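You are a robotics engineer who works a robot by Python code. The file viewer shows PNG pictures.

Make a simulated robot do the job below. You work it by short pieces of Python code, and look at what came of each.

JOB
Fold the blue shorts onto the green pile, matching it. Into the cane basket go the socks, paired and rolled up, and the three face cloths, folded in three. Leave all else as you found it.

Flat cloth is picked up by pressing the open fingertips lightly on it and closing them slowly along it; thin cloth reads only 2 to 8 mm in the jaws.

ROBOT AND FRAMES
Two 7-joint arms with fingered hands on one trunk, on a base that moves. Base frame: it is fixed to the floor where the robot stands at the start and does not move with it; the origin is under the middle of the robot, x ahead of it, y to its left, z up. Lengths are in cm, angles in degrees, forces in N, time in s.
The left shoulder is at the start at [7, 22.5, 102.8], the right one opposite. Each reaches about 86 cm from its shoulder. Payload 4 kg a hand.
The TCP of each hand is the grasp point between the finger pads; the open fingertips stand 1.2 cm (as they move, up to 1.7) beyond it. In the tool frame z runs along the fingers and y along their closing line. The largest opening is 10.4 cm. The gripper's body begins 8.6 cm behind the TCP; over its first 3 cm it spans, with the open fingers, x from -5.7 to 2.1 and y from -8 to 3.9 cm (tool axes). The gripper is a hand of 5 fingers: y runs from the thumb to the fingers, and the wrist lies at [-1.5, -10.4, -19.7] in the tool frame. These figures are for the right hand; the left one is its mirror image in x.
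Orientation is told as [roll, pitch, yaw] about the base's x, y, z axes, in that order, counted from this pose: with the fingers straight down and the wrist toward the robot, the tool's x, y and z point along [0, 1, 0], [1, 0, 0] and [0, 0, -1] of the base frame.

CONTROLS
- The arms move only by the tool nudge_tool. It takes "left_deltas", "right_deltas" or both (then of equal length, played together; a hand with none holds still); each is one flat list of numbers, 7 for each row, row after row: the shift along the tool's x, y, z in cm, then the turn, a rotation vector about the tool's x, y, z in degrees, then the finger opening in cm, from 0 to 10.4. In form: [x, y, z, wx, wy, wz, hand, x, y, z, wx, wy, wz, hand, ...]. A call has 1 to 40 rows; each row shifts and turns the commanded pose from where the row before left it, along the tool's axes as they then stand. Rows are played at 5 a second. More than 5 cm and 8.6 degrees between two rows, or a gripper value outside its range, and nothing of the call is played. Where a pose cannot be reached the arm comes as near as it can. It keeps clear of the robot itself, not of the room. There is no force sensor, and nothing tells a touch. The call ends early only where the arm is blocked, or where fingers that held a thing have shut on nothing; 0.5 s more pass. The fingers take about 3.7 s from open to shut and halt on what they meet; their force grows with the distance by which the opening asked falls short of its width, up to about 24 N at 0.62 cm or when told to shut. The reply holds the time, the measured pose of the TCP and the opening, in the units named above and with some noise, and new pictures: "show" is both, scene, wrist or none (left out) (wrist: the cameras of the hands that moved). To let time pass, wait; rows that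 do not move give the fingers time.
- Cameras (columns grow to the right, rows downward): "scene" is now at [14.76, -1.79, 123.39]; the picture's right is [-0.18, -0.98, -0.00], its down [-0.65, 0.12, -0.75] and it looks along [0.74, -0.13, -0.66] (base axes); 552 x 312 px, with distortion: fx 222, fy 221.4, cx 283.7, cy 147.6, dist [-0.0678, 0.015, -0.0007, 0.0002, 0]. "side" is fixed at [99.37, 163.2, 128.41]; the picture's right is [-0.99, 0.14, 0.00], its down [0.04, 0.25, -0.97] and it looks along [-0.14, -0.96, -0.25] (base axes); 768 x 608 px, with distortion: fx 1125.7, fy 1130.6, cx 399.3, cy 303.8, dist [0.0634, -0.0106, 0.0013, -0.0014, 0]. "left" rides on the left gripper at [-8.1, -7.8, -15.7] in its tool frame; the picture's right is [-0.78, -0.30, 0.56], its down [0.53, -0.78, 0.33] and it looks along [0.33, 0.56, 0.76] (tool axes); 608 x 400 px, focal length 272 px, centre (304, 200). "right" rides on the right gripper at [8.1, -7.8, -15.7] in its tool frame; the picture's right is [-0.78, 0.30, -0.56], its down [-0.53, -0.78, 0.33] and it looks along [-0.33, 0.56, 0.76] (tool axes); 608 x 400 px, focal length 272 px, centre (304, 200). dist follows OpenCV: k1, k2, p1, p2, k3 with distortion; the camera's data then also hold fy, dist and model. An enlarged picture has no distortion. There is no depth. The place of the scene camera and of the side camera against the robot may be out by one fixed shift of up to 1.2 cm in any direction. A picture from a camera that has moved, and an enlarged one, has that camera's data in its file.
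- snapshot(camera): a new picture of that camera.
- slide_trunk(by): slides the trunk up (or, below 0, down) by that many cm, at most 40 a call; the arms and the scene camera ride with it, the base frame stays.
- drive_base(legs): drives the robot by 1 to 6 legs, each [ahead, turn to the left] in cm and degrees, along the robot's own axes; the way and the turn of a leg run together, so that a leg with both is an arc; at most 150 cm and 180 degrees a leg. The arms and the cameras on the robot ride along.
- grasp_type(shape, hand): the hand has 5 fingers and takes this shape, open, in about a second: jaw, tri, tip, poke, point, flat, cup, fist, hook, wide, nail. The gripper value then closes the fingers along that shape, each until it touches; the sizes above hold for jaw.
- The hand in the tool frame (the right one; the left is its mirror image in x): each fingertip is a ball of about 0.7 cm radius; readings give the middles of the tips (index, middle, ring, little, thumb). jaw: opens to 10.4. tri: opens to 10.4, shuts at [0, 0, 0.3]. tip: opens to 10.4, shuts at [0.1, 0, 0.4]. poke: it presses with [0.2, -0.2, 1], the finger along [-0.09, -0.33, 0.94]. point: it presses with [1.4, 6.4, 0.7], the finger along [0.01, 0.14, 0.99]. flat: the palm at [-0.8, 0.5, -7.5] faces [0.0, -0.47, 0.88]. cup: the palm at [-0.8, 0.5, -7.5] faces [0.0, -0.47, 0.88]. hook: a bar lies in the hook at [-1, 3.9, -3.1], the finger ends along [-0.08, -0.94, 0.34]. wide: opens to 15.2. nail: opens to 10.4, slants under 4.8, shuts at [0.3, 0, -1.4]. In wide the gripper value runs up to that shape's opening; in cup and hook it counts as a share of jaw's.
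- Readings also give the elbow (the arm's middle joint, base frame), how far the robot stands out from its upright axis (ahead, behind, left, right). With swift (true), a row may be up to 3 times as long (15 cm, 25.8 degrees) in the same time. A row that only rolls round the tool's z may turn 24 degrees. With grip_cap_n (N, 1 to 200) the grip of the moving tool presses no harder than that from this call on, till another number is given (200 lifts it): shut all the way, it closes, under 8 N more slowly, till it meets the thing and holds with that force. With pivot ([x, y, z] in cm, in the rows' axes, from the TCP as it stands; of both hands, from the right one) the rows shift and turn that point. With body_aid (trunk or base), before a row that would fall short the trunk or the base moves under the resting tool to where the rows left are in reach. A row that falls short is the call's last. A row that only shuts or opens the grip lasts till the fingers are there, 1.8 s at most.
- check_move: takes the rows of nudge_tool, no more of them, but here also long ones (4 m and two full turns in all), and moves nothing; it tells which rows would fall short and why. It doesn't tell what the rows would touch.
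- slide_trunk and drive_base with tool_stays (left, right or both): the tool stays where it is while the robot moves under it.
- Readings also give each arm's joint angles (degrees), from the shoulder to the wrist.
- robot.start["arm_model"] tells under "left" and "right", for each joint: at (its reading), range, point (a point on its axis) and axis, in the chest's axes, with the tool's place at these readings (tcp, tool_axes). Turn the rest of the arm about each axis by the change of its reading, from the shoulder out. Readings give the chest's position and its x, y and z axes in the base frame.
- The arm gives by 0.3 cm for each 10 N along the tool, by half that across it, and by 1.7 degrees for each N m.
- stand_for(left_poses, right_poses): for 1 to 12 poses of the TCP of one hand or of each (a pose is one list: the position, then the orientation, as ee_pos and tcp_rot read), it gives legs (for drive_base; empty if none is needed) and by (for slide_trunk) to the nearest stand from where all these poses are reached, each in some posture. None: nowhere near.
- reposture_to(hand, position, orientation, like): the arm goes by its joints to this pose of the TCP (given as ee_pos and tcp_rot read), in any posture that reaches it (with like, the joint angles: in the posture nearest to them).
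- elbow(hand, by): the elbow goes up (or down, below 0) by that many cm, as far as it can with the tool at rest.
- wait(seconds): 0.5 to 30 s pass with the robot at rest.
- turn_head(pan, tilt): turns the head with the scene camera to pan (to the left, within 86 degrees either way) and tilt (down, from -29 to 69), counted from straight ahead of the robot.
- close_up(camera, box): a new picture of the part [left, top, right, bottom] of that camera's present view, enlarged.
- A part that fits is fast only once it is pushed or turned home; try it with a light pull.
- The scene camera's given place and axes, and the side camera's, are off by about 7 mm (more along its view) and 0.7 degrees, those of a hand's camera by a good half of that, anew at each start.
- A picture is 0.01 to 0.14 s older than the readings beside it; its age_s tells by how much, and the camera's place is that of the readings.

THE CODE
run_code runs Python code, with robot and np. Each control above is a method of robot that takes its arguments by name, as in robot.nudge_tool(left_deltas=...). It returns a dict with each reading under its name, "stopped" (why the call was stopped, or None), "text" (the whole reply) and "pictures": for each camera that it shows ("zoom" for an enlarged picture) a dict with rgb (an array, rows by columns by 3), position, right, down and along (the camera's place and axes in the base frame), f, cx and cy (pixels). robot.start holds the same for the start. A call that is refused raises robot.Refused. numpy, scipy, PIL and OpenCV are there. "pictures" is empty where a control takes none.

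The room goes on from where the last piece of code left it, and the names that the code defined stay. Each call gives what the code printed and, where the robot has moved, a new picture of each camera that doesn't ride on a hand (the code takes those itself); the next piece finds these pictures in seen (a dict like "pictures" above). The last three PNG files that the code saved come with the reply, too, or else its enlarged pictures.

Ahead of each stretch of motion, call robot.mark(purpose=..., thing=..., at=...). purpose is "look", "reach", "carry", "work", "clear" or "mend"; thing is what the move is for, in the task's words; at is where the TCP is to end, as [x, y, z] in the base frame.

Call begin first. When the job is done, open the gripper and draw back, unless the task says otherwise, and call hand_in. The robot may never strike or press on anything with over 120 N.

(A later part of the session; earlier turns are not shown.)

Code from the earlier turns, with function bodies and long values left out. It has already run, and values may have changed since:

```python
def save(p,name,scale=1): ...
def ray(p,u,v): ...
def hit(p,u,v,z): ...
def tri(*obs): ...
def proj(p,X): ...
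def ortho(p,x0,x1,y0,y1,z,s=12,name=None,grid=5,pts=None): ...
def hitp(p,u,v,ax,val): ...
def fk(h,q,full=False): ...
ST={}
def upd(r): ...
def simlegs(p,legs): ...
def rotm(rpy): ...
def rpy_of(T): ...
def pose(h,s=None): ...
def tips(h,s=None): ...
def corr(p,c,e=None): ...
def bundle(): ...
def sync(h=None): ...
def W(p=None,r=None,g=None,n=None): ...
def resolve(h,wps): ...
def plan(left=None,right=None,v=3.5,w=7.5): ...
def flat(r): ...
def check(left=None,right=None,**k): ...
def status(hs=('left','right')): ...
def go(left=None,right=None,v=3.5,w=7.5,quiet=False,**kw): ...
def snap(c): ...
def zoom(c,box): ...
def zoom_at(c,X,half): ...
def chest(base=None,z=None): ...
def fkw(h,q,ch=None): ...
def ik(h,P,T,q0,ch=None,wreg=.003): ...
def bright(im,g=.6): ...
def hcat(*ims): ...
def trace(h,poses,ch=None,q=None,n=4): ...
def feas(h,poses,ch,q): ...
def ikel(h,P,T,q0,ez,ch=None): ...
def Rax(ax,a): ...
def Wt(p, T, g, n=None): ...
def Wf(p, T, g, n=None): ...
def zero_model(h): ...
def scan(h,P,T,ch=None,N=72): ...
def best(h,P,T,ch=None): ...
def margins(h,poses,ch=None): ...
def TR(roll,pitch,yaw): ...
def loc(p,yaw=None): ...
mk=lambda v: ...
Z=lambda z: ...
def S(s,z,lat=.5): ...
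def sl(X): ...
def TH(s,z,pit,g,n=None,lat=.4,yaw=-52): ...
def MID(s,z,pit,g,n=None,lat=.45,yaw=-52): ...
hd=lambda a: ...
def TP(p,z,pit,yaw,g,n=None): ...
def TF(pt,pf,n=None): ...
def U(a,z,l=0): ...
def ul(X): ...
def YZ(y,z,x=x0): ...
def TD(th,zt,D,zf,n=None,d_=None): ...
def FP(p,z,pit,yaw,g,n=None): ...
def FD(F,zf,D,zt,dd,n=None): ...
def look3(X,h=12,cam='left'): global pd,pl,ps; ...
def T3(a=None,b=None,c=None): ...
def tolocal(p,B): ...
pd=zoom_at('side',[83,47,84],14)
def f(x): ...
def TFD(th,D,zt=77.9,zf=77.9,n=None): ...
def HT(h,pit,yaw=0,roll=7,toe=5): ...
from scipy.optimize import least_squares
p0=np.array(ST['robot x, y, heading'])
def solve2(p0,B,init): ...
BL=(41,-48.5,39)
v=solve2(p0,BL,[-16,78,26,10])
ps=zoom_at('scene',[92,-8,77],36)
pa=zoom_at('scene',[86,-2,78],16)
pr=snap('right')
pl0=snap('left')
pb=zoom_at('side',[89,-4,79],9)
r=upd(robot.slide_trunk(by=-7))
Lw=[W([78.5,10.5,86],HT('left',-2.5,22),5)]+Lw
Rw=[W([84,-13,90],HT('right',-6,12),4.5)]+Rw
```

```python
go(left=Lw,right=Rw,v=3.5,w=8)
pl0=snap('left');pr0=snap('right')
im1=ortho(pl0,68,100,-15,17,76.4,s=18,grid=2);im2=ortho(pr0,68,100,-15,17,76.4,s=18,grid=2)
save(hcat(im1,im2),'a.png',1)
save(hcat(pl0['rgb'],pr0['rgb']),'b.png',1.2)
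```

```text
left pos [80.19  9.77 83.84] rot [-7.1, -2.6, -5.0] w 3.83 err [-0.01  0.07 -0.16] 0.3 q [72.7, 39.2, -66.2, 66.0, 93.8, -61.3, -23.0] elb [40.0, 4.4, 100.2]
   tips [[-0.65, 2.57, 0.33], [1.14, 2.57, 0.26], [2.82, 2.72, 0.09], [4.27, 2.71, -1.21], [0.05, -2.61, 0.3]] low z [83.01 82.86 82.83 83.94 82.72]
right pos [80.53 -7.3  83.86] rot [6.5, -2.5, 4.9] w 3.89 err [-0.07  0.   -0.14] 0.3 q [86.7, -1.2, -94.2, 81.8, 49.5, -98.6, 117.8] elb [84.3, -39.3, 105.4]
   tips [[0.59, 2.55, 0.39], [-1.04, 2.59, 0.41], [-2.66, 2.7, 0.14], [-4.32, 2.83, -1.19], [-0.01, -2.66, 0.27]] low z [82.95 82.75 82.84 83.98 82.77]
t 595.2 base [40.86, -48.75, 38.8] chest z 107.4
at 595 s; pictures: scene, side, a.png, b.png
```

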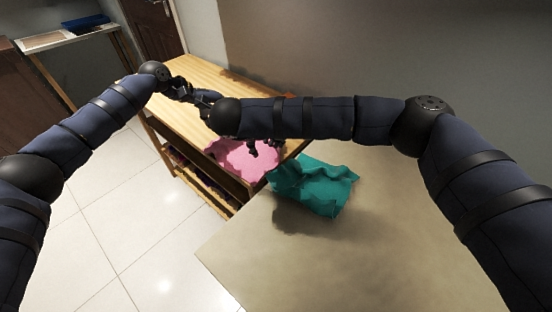

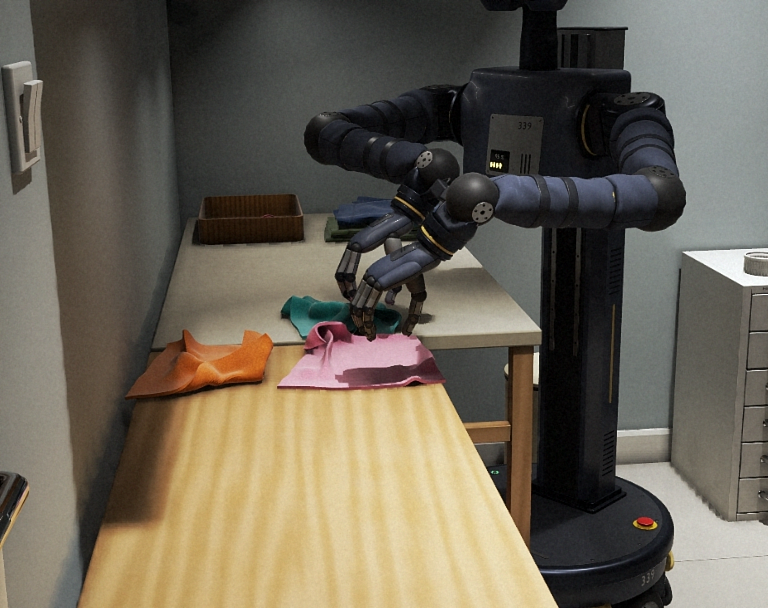

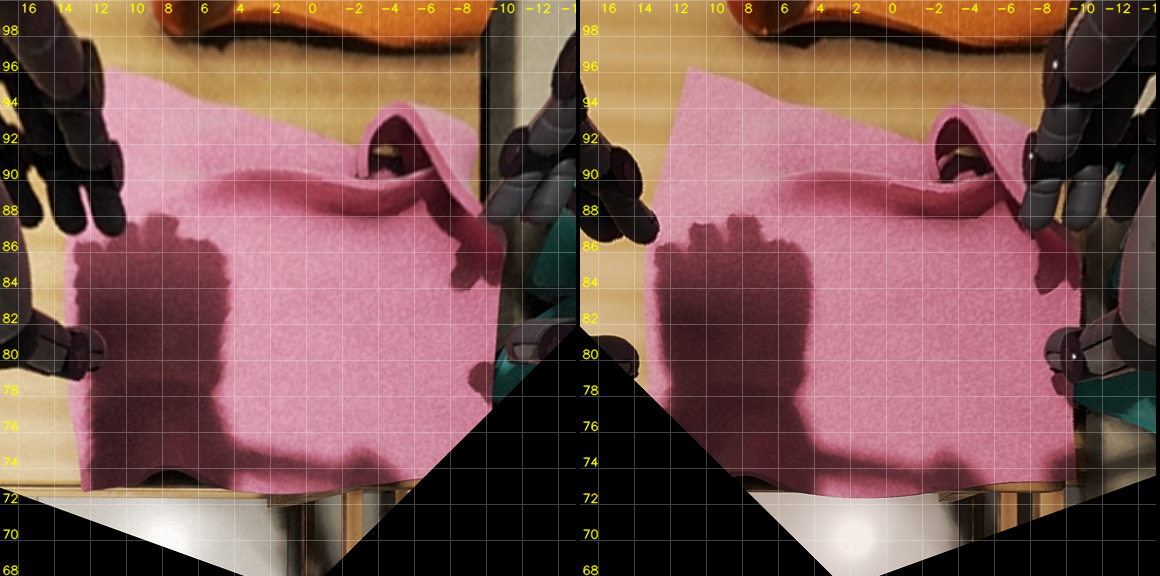

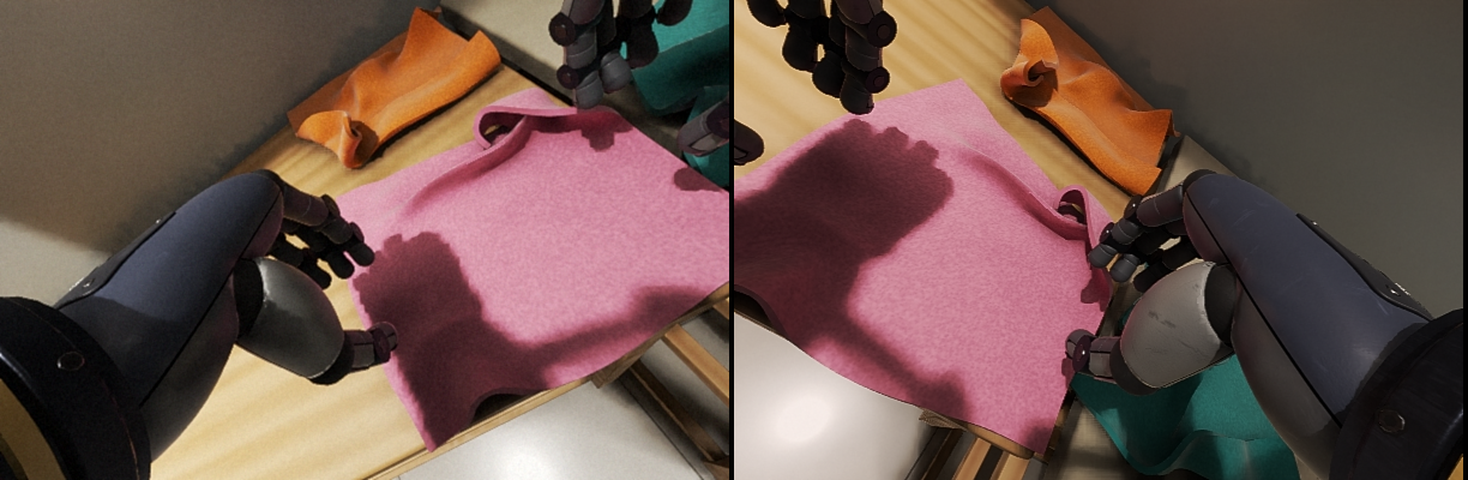

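```python
go(left=[W([80.3,9.95,78.6],g=3.8,n=2),W([80.3,9.95,77.25],g=3.8,n=2)],right=[W([80.75,-7.05,78.6],g=3.8,n=2),W([80.75,-7.05,77.25],g=3.8,n=2)])
robot.mark(purpose='work',thing='pink face cloth',at=[80.3,9.95,77.25])
go(left=[W(g=0,n=8),W(g=0,n=2)],right=[W(g=0,n=8),W(g=0,n=2)])
def lookw(X=None,half=14,g=.85):
    global pl0,pr0,pd
    pl0=snap('left');pr0=snap('right')
    save(hcat(bright(pl0['rgb'],g),bright(pr0['rgb'],g)),'b.png',1.25)
    if X is not None:
        pd=zoom_at('side',X,half);save(bright(pd['rgb'],g),'a.png',1.2)
lookw([83,2,79],15,1)
```

```text
left pos [80.27  9.97 77.48] rot [-6.9, -2.7, -4.8] w 3.93 err [-0.03  0.02  0.23] 0.3 q [66.6, 37.0, -65.8, 61.6, 93.2, -56.1, -28.3] elb [40.5, 3.4, 97.4]
   tips [[-0.65, 2.57, 0.33], [1.14, 2.57, 0.26], [2.76, 2.58, 0.04], [4.27, 2.71, -1.21], [0.05, -2.61, 0.3]] low z [76.65 76.51 76.53 77.6  76.35]
right pos [80.69 -7.1  77.51] rot [6.8, -2.5, 5.0] w 3.93 err [-0.06 -0.05  0.26] 0.0 q [77.2, -1.8, -94.0, 78.1, 39.9, -95.8, 117.0] elb [83.4, -39.5, 100.1]
   tips [[0.59, 2.55, 0.39], [-1.04, 2.59, 0.41], [-2.66, 2.7, 0.14], [-4.32, 2.83, -1.19], [-0.01, -2.66, 0.27]] low z [76.6  76.39 76.47 77.6  76.42]
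t 596.5 base [40.85, -48.76, 38.8] chest z 107.47
left pos [80.34  9.87 77.41] rot [-6.8, -2.9, -4.9] w 0.46 err [ 0.04 -0.08  0.16] 0.4 q [66.5, 37.1, -65.7, 61.9, 93.3, -55.9, -28.3] elb [40.4, 3.4, 97.3]
   tips [[-0.52, 0.93, 0.38], [1.19, 0.77, 0.33], [2.64, 0.41, 0.09], [4.33, 0.64, -1.29], [0.05, -0.34, -0.07]] low z [76.44 76.28 76.33 77.51 76.76]
right pos [80.69 -7.16 77.36] rot [6.6, -2.6, 5.0] w 1.06 err [-0.06 -0.11  0.11] 0.2 q [77.2, -1.9, -94.2, 78.1, 39.9, -95.8, 117.1] elb [83.4, -39.5, 100.0]
   tips [[0.67, 1.32, 0.35], [-0.98, 1.15, 0.24], [-2.75, 0.76, -0.02], [-4.18, 1.12, -1.22], [0.18, -0.26, -0.09]] low z [76.45 76.36 76.4  77.44 76.76]
t 600.1 base [40.85, -48.76, 38.8] chest z 107.44
at 601 s; pictures: scene, side, b.png, a.png
```

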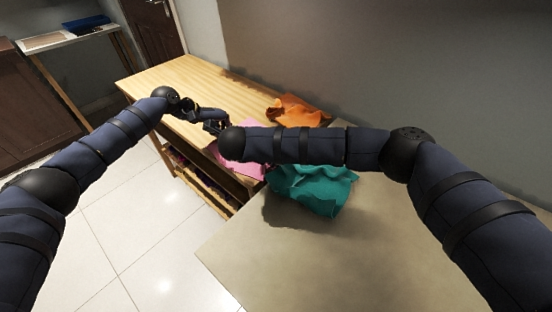

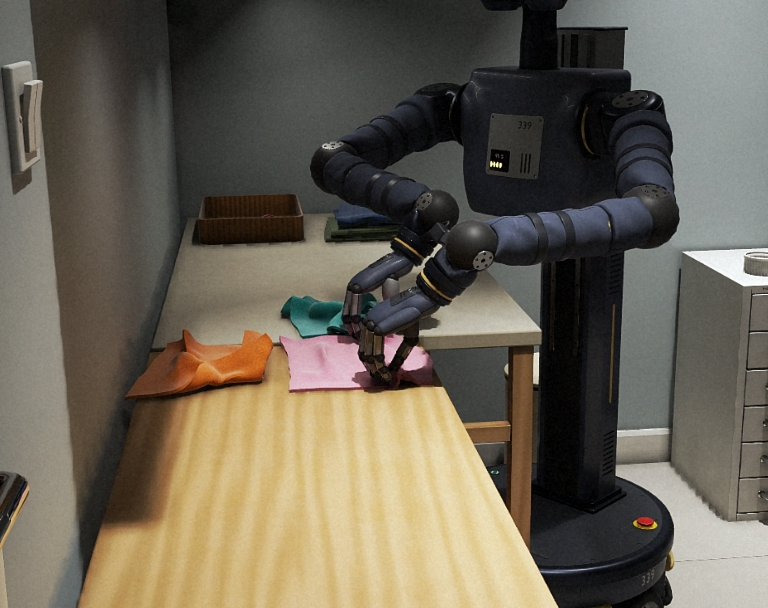

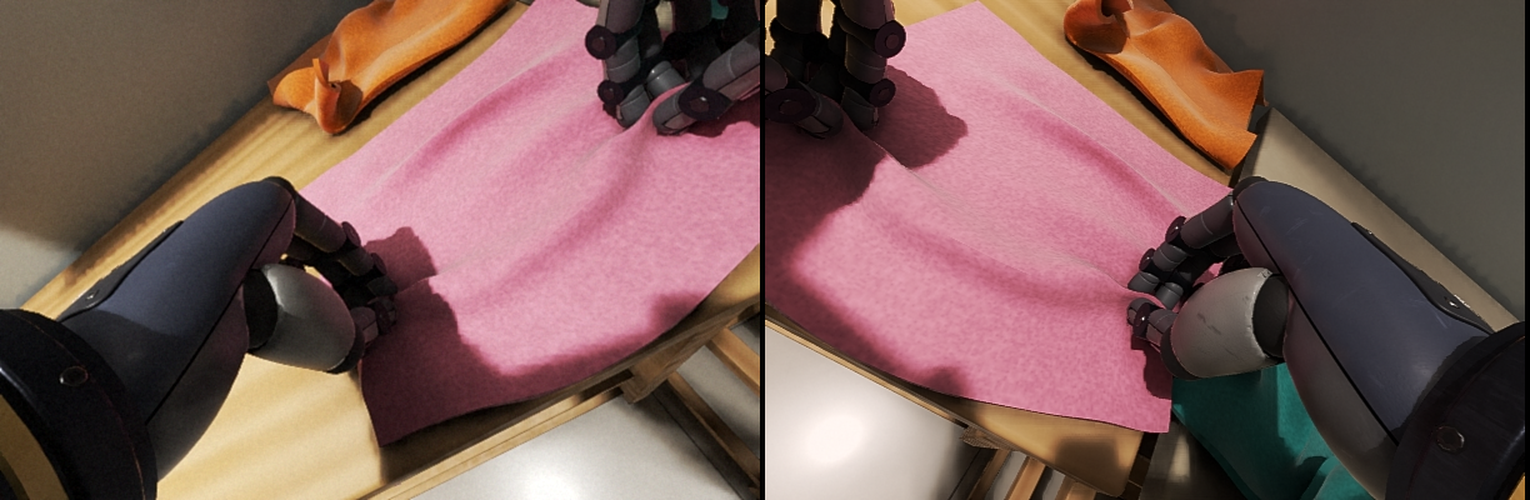

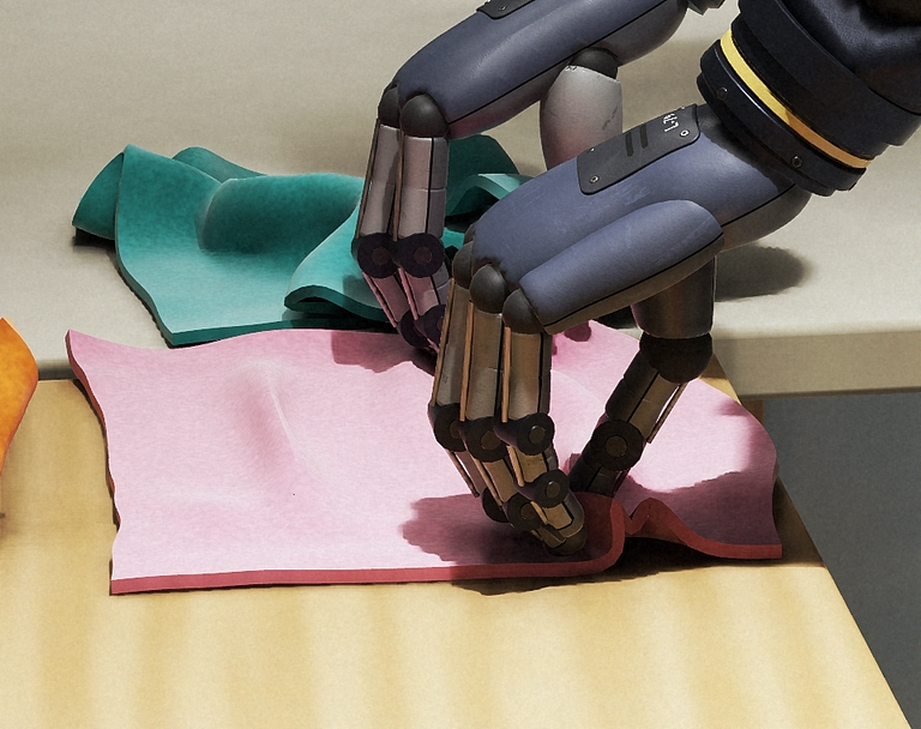

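```python
def PAIR(c,yaw,pit,sep=17,g=0,n=None,dz=0):
    u=Rax('z',yaw)@np.array([0,1,0.]);c=np.array(c,float)
    return W(c+u*sep/2+[0,0,dz/2],HT('left',pit,yaw),g,n),W(c-u*sep/2-[0,0,dz/2],HT('right',pit,yaw),g,n)
def gp(*ps_,chk=False,**kw):
    L=[p[0] for p in ps_];R=[p[1] for p in ps_]
    if chk: return check(left=L,right=R,**{k:v for k,v in kw.items() if k in('v','w')})
    return go(left=L,right=R,**kw)
robot.mark(purpose='carry',thing='pink face cloth',at=[83,10,96])
path=[PAIR([80.8,1.4,81],1.5,-3,17.1,n=3),PAIR([82.5,1.2,89],4,-6,17.3,n=4),PAIR([83.5,0.5,96],8,-10,17.4,n=3)]
gp(*path,chk=True)
gp(*path)
lookw([84,2,88],15,1)
```

```text
10 rows: every row is in reach
left fingertips at the last pose, as now bent (base frame): [[83.4, 9.0, 95.7], [83.1, 10.4, 95.6], [82.6, 11.9, 95.5], [82.4, 13.6, 96.7], [82.0, 9.3, 95.8]]
right fingertips at the last pose, as now bent (base frame): [[85.9, -7.2, 95.8], [86.1, -8.9, 95.7], [86.1, -10.5, 95.8], [86.5, -12.1, 96.8], [84.5, -8.0, 95.9]]
left pos [82.28  9.22 95.89] rot [-6.2, -9.9, 3.0] w 0.03 err [-0.01  0.1  -0.11] 0.1 q [81.8, 41.4, -64.8, 73.9, 89.3, -61.0, -6.2] elb [39.4, 5.2, 104.6]
   tips [[-1.1, 0.86, 0.46], [1.1, 0.71, 0.42], [2.71, 0.22, 0.15], [4.37, 0.34, -1.28], [-0.26, -0.16, 0.15]] low z [95.   94.78 94.79 96.04 95.04]
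right pos [84.67 -8.09 95.9 ] rot [5.9, -9.9, 13.0] w 0.63 err [-0.04  0.03 -0.1 ] 0.3 q [95.0, 5.0, -85.7, 87.3, 47.4, -102.1, 102.5] elb [86.6, -42.0, 110.5]
   tips [[0.72, 1.29, 0.38], [-1.11, 0.9, 0.33], [-2.71, 0.57, 0.05], [-4.17, 0.81, -1.21], [0.23, -0.04, -0.05]] low z [95.12 94.92 94.97 96.1  95.27]
t 603.3 base [40.85, -48.76, 38.8] chest z 107.48
at 604 s; pictures: scene, side, b.png, a.png
```

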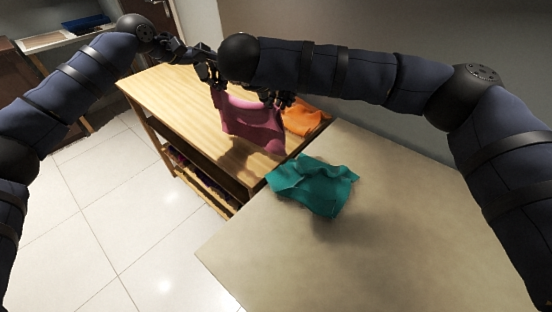

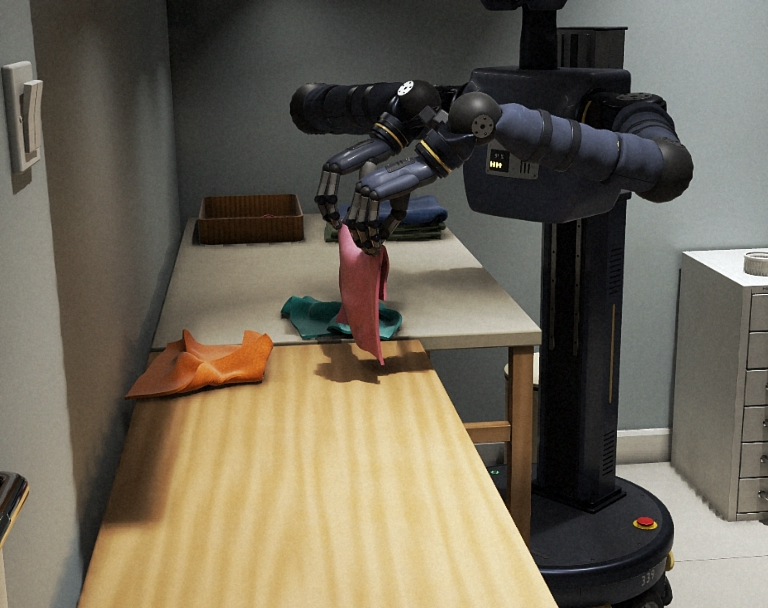

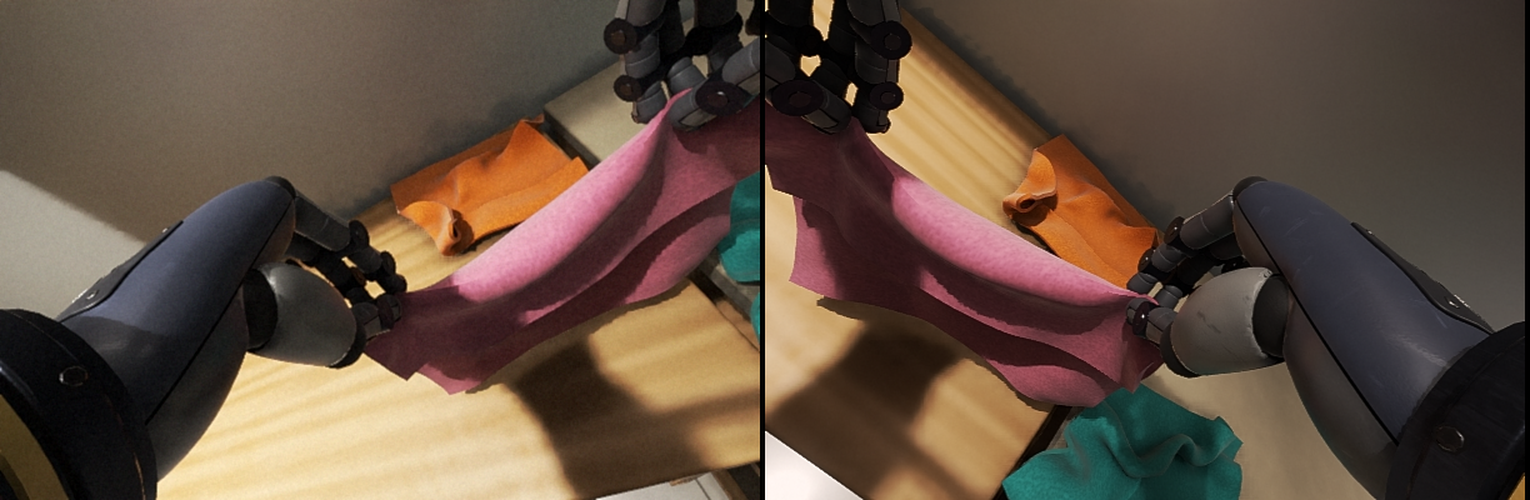

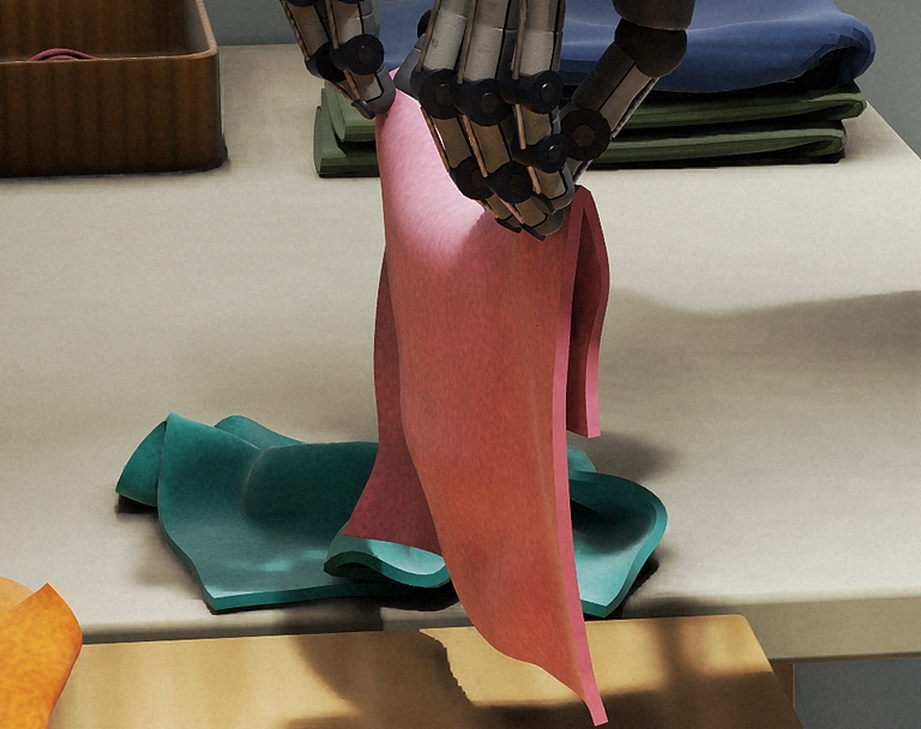

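```python
robot.mark(purpose='carry',thing='pink face cloth',at=[88,-91,100])
path=[PAIR([85.5,-4,98.5],20,-13,17.4),PAIR([87.5,-9.5,100],33,-15,17.4),PAIR([89,-14.5,100],45,-15,17.4),PAIR([90,-19,100],56,-15,17.4)]
r=gp(*path,chk=True)
trace('left',[(p[0]['p'],p[0]['r']) for p in path]);trace('right',[(p[1]['p'],p[1]['r']) for p in path])
p0=np.array(ST['robot x, y, heading']);BB=(41,-66,-27)
v=solve2(p0,BB,[-22,-25,22,-40]);print(v,simlegs(p0,[v[:2]]).round(1))
v=solve2(p0,BB,[-18,0,18,-66]);print(v,simlegs(p0,[v[:2]]).round(1))
v=solve2(p0,BB,[-22,-66,22,0]);print(v,simlegs(p0,[v[:2]]).round(1))
```

```text
8 rows: every row is in reach
left fingertips at the last pose, as now bent (base frame): [[84.3, -14.0, 99.8], [82.5, -12.8, 99.6], [80.9, -12.1, 99.6], [79.5, -11.2, 100.7], [83.0, -14.4, 99.8]]
right fingertips at the last pose, as now bent (base frame): [[97.2, -22.3, 99.9], [98.7, -23.4, 99.8], [99.9, -24.6, 99.8], [101.3, -25.4, 100.9], [97.0, -23.8, 99.9]]
left [82.52442475  4.1753258  98.5       ] q [ 84.  44. -67.  92.  71. -60.  25.] err 0.0 elb [ 38.   6. 105.] wr [ 68.   4. 115.]
left [ 82.7616404   -2.20356606 100.        ] q [ 86.  40. -69. 105.  53. -72.  55.] err 0.0 elb [ 41.   5. 106.] wr [ 68.  -6. 116.]
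left [ 82.848171  -8.348171 100.      ] q [ 88.  30. -72. 111.  45. -90.  76.] err 0.0 elb [ 46.   3. 107.] wr [ 69. -15. 116.]
left [ 82.78737312 -14.13502174 100.        ] q [  90.   18.  -75.  111.   42. -107.   91.] err 0.0 elb [ 52.  -0. 108.] wr [ 71. -24. 116.]
right [ 88.47557525 -12.1753258   98.5       ] q [ 97.  19. -84. 100.  47. -93.  92.] err 0.0 elb [ 91. -49. 111.] wr [ 77. -22. 115.]
right [ 92.2383596  -16.79643394 100.        ] q [ 96.  35. -82. 108.  50. -80.  77.] err 0.0 elb [ 93. -58. 111.] wr [ 82. -29. 116.]
right [ 95.151829 -20.651829 100.      ] q [ 94.  46. -80. 110.  58. -66.  59.] err 0.0 elb [ 93. -64. 110.] wr [ 88. -34. 116.]
right [ 97.21262688 -23.86497826 100.        ] q [ 93.  54. -78. 108.  71. -57.  38.] err 0.0 elb [ 93. -69. 109.] wr [ 93. -39. 116.]
[-31.7 -25.1  29.2 -40.7] [ 12.6 -62.7  13.7]
[-31.6   0.   26.3 -65.8] [ 16.2 -68.6  38.8]
[-29.8 -65.8  31.6   0. ] [ 12.8 -51.7 -27. ]
at 605 s; pictures: scene, side
```

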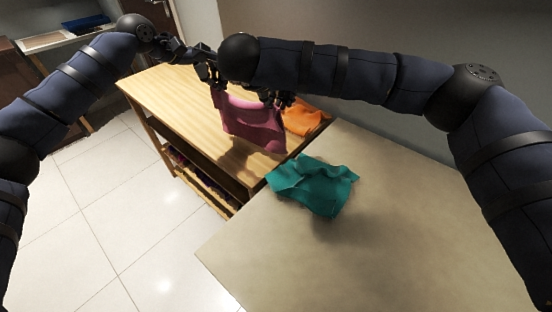

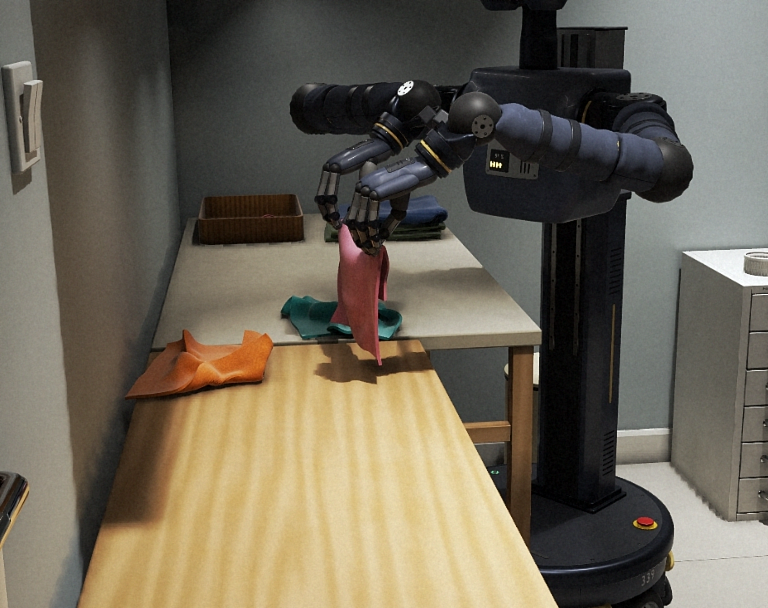

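```python
path=[PAIR([85.8,-4,98.5],20,-13,17.4),PAIR([88.3,-9.5,100],33,-15,17.4),PAIR([90.7,-14.5,100],47,-15,17.4)]
gp(*path,v=3.5,w=7,grip_cap_n=12)
p0=np.array(ST['robot x, y, heading'])
def solve3(p0,B,init):
    f=lambda v:np.r_[simlegs(p0,[(v[0],0),(0,v[1]),(v[2],0)])-np.array(B)]
    s=least_squares(f,init).x.round(1);return [[float(s[0]),0],[0,float(s[1])],[float(s[2]),0]]
legs=solve3(p0,BB,[-17,-65,15]);print(legs)
r=upd(robot.drive_base(legs=legs));print(r['stopped']);sync();status(['left','right'])
lookw([93,-100,90],18,.7)
```

```text
left pos [84.49 -8.52 99.85] rot [-5.6, -14.9, 41.7] w 0.0 err [ 0.15  0.05 -0.15] 0.1 q [91.1, 27.3, -75.4, 107.2, 45.0, -89.4, 78.3] elb [47.2, 2.5, 108.3]
   tips [[-0.85, 0.98, 0.56], [1.2, 0.86, 0.51], [2.7, 0.01, 0.14], [4.37, 0.21, -1.19], [-0.07, -0.2, 0.18]] low z [98.94 98.77 98.76 99.94 98.93]
right pos [ 97.14 -20.52  99.79] rot [5.6, -14.7, 52.1] w 0.4 err [ 0.08 -0.09 -0.21] 0.3 q [94.6, 47.0, -80.1, 105.9, 61.3, -62.9, 53.0] elb [93.2, -64.8, 109.4]
   tips [[0.59, 1.43, 0.53], [-1.11, 0.9, 0.37], [-2.72, 0.48, 0.0], [-4.19, 0.79, -1.12], [0.31, -0.15, 0.08]] low z [99.   98.86 98.96 99.97 99.  ]
t 609.5 base [40.85, -48.76, 38.8] chest z 107.15
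[[-16.8, 0], [0, -65.8], [14.8, 0]]
None
left pos [ 96.07 -89.24  99.93] rot [-5.6, -14.9, -23.8] w 0.0 err [0. 0. 0.] 0.0 q [91.1, 27.3, -75.3, 107.3, 45.0, -89.5, 78.3] elb [90.8, -50.8, 108.2]
   tips [[-0.85, 0.98, 0.56], [1.17, 0.54, 0.36], [2.7, 0.01, 0.14], [4.37, 0.21, -1.19], [-0.19, -0.3, 0.21]] low z [ 99.02  98.91  98.84 100.02  98.97]
right pos [  90.47 -105.7    99.88] rot [5.6, -14.7, -13.4] w 0.36 err [0. 0. 0.] 0.0 q [94.5, 46.9, -80.0, 105.9, 61.3, -63.0, 53.0] elb [48.7, -120.5, 109.4]
   tips [[0.72, 1.35, 0.42], [-1.11, 1.04, 0.4], [-2.72, 0.48, 0.0], [-4.19, 0.79, -1.12], [0.07, -0.21, 0.22]] low z [ 99.19  98.95  99.05 100.06  98.92]
t 615.6 base [41.52, -66.06, -26.7] chest z 107.16
at 617 s; pictures: scene, side, b.png, a.png
```

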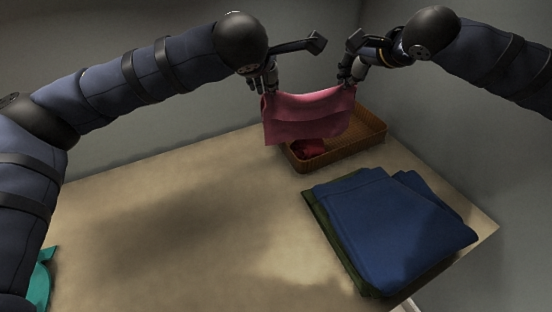

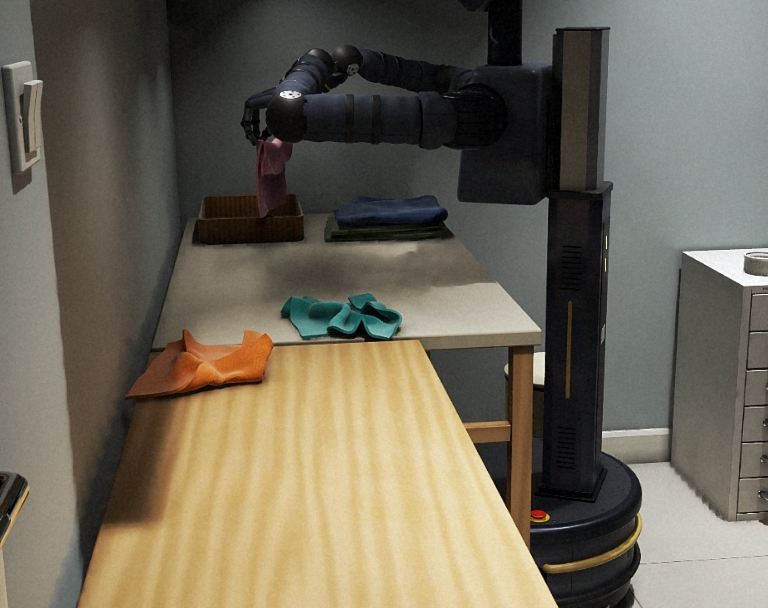

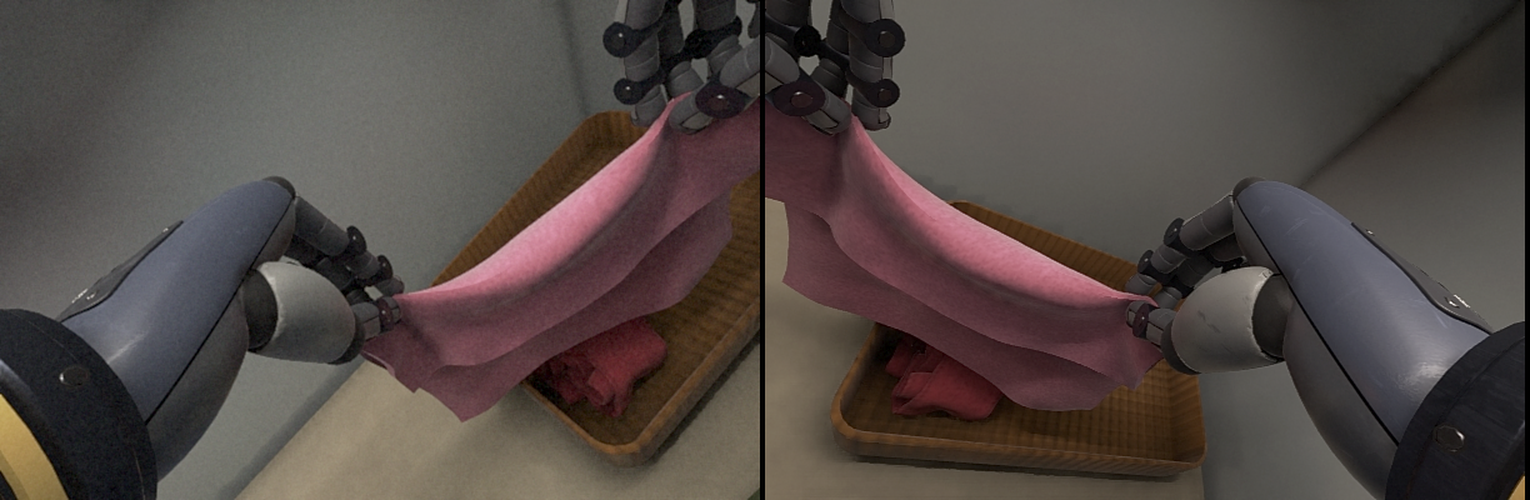

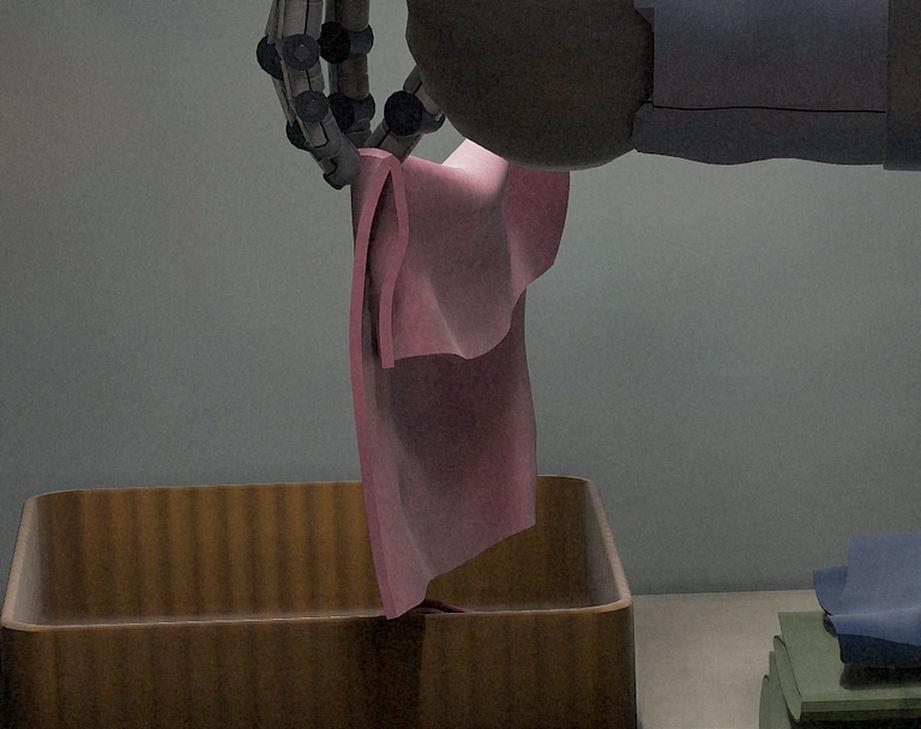

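```python
robot.mark(purpose='carry',thing='pink face cloth',at=[101,-99.6,99])
path=[PAIR([97.5,-103,100],-9,-15,17.4),PAIR([101,-108.3,99],0,-15,17.4)]
more=[PAIR([101,-108.3,92],0,-15,17.4),PAIR([106.5,-108.3,85.5],0,-22,17.4),PAIR([101.5,-108.3,79.5],0,-33,17.4)]
gp(*(path+more),chk=True)
trace('right',[(p[1]['p'],p[1]['r']) for p in path+more]);trace('left',[(p[0]['p'],p[0]['r']) for p in path+more])
gp(*path,v=3,w=6)
def look4(X,h=16,g=.65):
    global ps,pd,pl0,pr0
    ps=zoom_at('scene',X,h);pd=zoom_at('side',X,h);pl0=snap('left');pr0=snap('right')
    save(bright(ps['rgb'],g),'a.png',1.6);save(bright(pd['rgb'],g),'b.png',1.2);save(hcat(bright(pl0['rgb'],g),bright(pr0['rgb'],g)),'c.png',1.25)
def T4(a=None,b=None,l=None,r=None):
    L=[]
    if a: L.append((ps,a[0]/1.6,a[1]/1.6))
    if b: L.append((pd,b[0]/1.2,b[1]/1.2))
    if l: L.append((pl0,l[0]/1.25,l[1]/1.25))
    if r: L.append((pr0,r[0]/1.25-612,r[1]/1.25))
    return tri(*L)
look4([99,-108,88],20)
```

```text
14 rows: every row is in reach
left fingertips at the last pose, as now bent (base frame): [[102.7, -100.4, 79.6], [102.5, -98.4, 79.4], [102.0, -96.8, 79.2], [101.7, -95.1, 80.4], [101.4, -99.7, 79.2]]
right fingertips at the last pose, as now bent (base frame): [[102.8, -116.0, 79.9], [102.8, -117.8, 79.6], [102.4, -119.5, 79.6], [102.1, -121.1, 80.7], [101.5, -116.8, 79.3]]
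right [  96.13902015 -111.59288856  100.        ] q [ 92.  42. -77.  83.  78. -53.  22.] err 0.0 elb [  51. -119.  109.] wr [  81. -114.  116.]
right [ 101. -117.   99.] q [ 89.  31. -70.  53.  95. -55. -14.] err 0.0 elb [  57. -116.  108.] wr [  86. -122.  115.]
right [ 101. -117.   92.] q [ 82.  33. -71.  55.  94. -49. -15.] err 0.0 elb [  56. -117.  104.] wr [  86. -122.  108.]
right [ 106.5 -117.    85.5] q [ 75.  21. -64.  36. 100. -39. -36.] err 0.0 elb [  60. -112.  100.] wr [  90. -122.  100.]
right [ 101.5 -117.    79.5] q [ 58.  33. -57.  58. 105. -24. -45.] err 0.0 elb [  52. -115.   93.] wr [  83. -122.   90.]
left [ 98.86097985 -94.40711144 100.        ] q [ 93.  16. -78.  91.  41. -92.  82.] err 0.0 elb [ 90. -57. 109.] wr [ 85. -87. 116.]
left [101.  -99.6  99. ] q [ 93.   3. -80.  71.  38. -92.  85.] err 0.0 elb [ 87. -64. 109.] wr [ 86. -95. 115.]
left [101.  -99.6  92. ] q [ 87.   4. -84.  73.  34. -89.  90.] err 0.0 elb [ 87. -64. 106.] wr [ 86. -95. 108.]
left [106.5 -99.6  85.5] q [ 82.   3. -91.  64.  24. -77.  93.] err 0.0 elb [ 87. -64. 102.] wr [ 90. -95. 100.]
left [101.5 -99.6  79.5] q [  75.    1. -100.   71.    8.  -85.  107.] err 0.0 elb [ 85. -65.  98.] wr [ 82. -95.  90.]
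left pos [101.15 -99.47  98.96] rot [-5.6, -15.1, -5.3] w 0.0 err [ 0.15  0.13 -0.04] 0.2 q [93.3, 3.3, -80.1, 71.7, 37.9, -92.1, 85.1] elb [87.2, -64.1, 109.4]
   tips [[-0.85, 0.98, 0.56], [1.2, 0.69, 0.45], [2.7, 0.01, 0.14], [4.37, 0.21, -1.19], [-0.19, -0.3, 0.21]] low z [98.06 97.89 97.87 99.05 98.  ]
right pos [ 101.15 -116.97   98.91] rot [5.6, -15.0, 5.1] w 0.36 err [ 0.15  0.03 -0.09] 0.1 q [90.2, 31.5, -72.6, 53.3, 96.0, -54.2, -13.6] elb [56.6, -116.5, 107.9]
   tips [[0.72, 1.35, 0.42], [-1.11, 1.04, 0.4], [-2.72, 0.48, 0.0], [-4.19, 0.79, -1.12], [0.19, -0.1, 0.06]] low z [98.22 97.99 98.08 99.1  98.14]
t 619.9 base [41.52, -66.06, -26.7] chest z 107.15
at 621 s; pictures: scene, side, a.png, b.png, c.png
```

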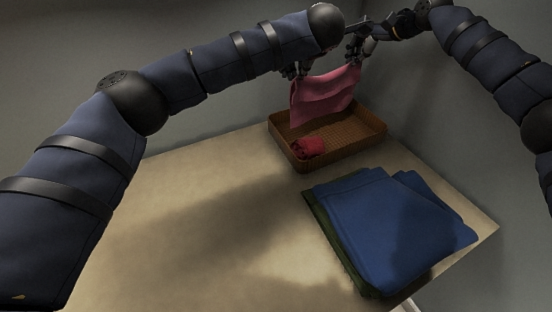

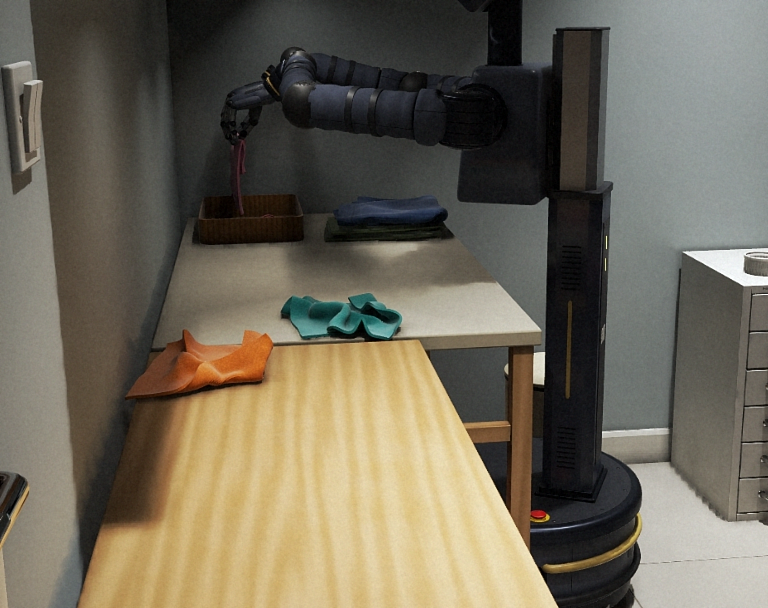

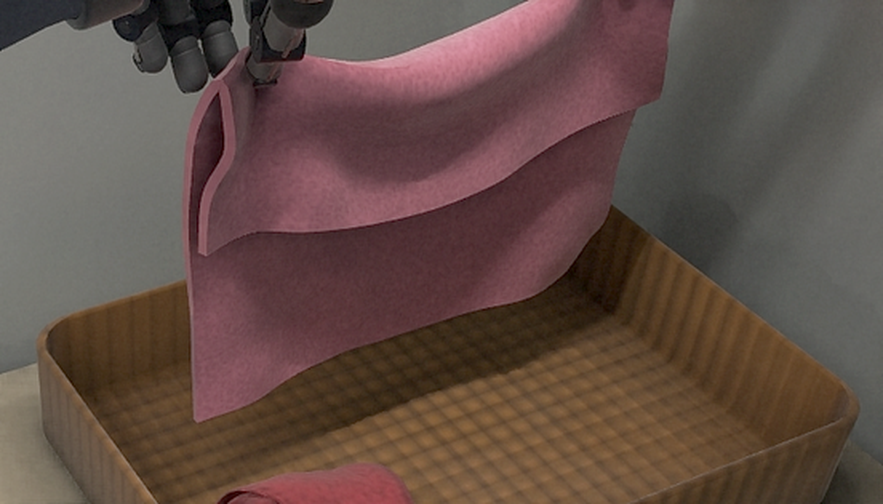

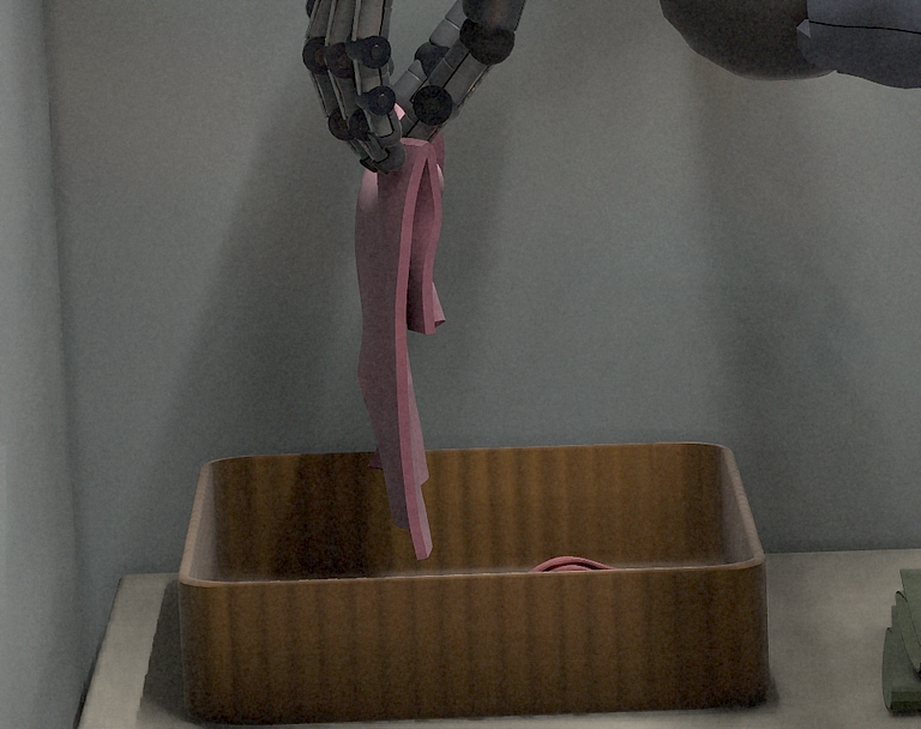

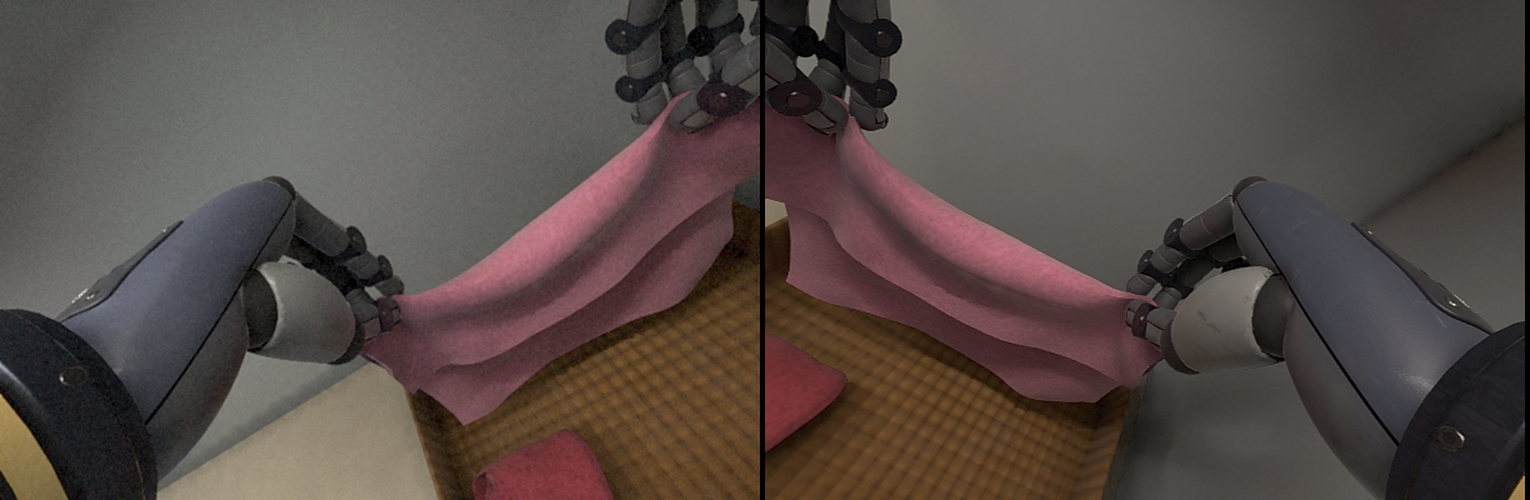

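```python
print('botL',T4(a=(197,420),b=(424,558),l=(465,425),r=(787,283)))
print('flapL',T4(a=(203,254),b=(425,334)))
print('foldL',T4(a=(218,82),b=(420,142)))
print('flapR',T4(a=(660,98),b=(444,321)))
print('botR bulge',T4(a=(535,295),l=(680,305)),T4(a=(535,295),r=(1020,393)))
ps1=zoom_at('scene',[98,-108,82],24)
im1=ortho(ps1,84,114,-128,-88,82.3,s=14,grid=2);im2=ortho(pr0,84,114,-128,-88,82.3,s=14,grid=2)
save(bright(hcat(im1,im2)),'a.png',1.2)
```

```text
botL (array([100.57, -96.72,  81.68]), [0.1, 0.4, 0.15, 0.33])
flapL (array([100.48, -96.86,  90.97]), [0.06, 0.06])
foldL (array([100.32, -97.3 ,  98.73]), [0.09, 0.09])
flapR (array([ 100.65, -121.46,   89.67]), [1.76, 1.76])
botR bulge (array([ 100.29, -115.36,   82.79]), [0.05, 0.05]) (array([ 100.69, -115.38,   82.66]), [0.23, 0.23])
at 622 s; pictures: a.png
```

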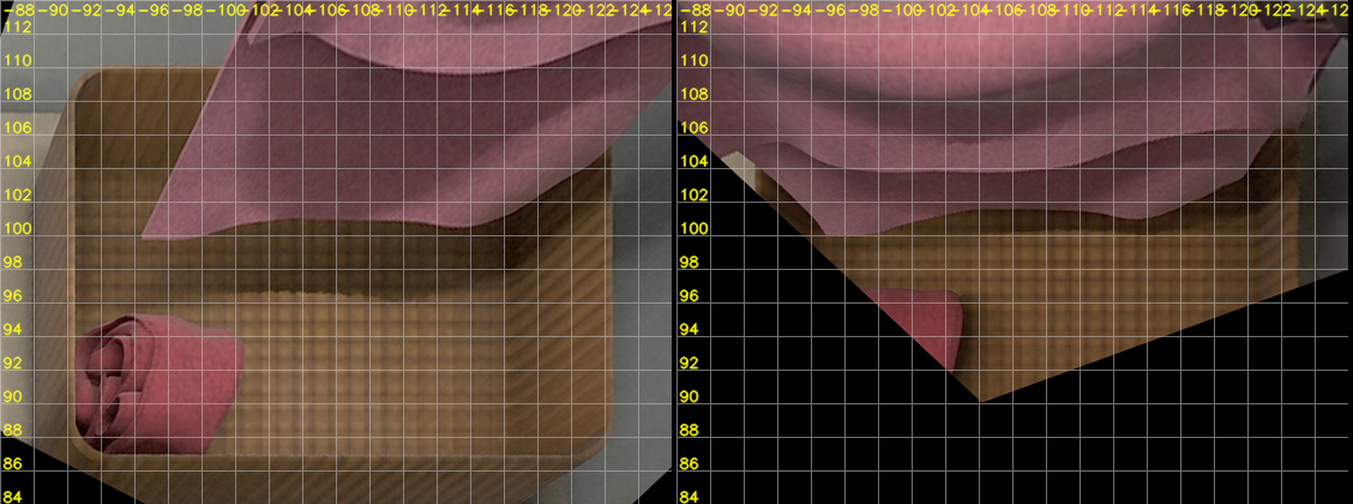

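```python
robot.mark(purpose='work',thing='pink face cloth',at=[106.5,-99.6,87])
path=[PAIR([99.0,-108.3,94.2],-6,-15,17.4,dz=.6,n=4),PAIR([100.5,-108.3,92.6],-5,-15,17.4,dz=.6,n=2),PAIR([105,-108.3,90.3],0,-18,17.4,dz=.4,n=4)]
gp(*path)
look4([101,-108,82],17)
```

```text
left pos [105.15 -99.55  90.47] rot [-5.5, -17.8, -5.2] w 0.0 err [ 0.15  0.05 -0.03] 0.2 q [85.4, 4.1, -85.2, 67.2, 29.8, -82.3, 88.0] elb [87.4, -63.7, 104.8]
   tips [[-0.85, 0.98, 0.56], [1.2, 0.69, 0.45], [2.7, 0.01, 0.14], [4.37, 0.21, -1.19], [-0.19, -0.3, 0.21]] low z [89.62 89.44 89.39 90.56 89.5 ]
right pos [ 105.09 -116.92   90.08] rot [5.3, -17.9, 5.3] w 0.36 err [ 0.09  0.08 -0.02] 0.1 q [81.1, 24.2, -68.8, 42.1, 96.7, -45.1, -25.0] elb [59.6, -113.8, 103.2]
   tips [[0.72, 1.35, 0.42], [-1.11, 1.04, 0.4], [-2.72, 0.48, 0.0], [-4.19, 0.79, -1.12], [0.19, -0.1, 0.06]] low z [89.46 89.22 89.29 90.32 89.31]
t 624.6 base [41.52, -66.06, -26.7] chest z 107.23
at 625 s; pictures: scene, side, a.png, b.png, c.png
```

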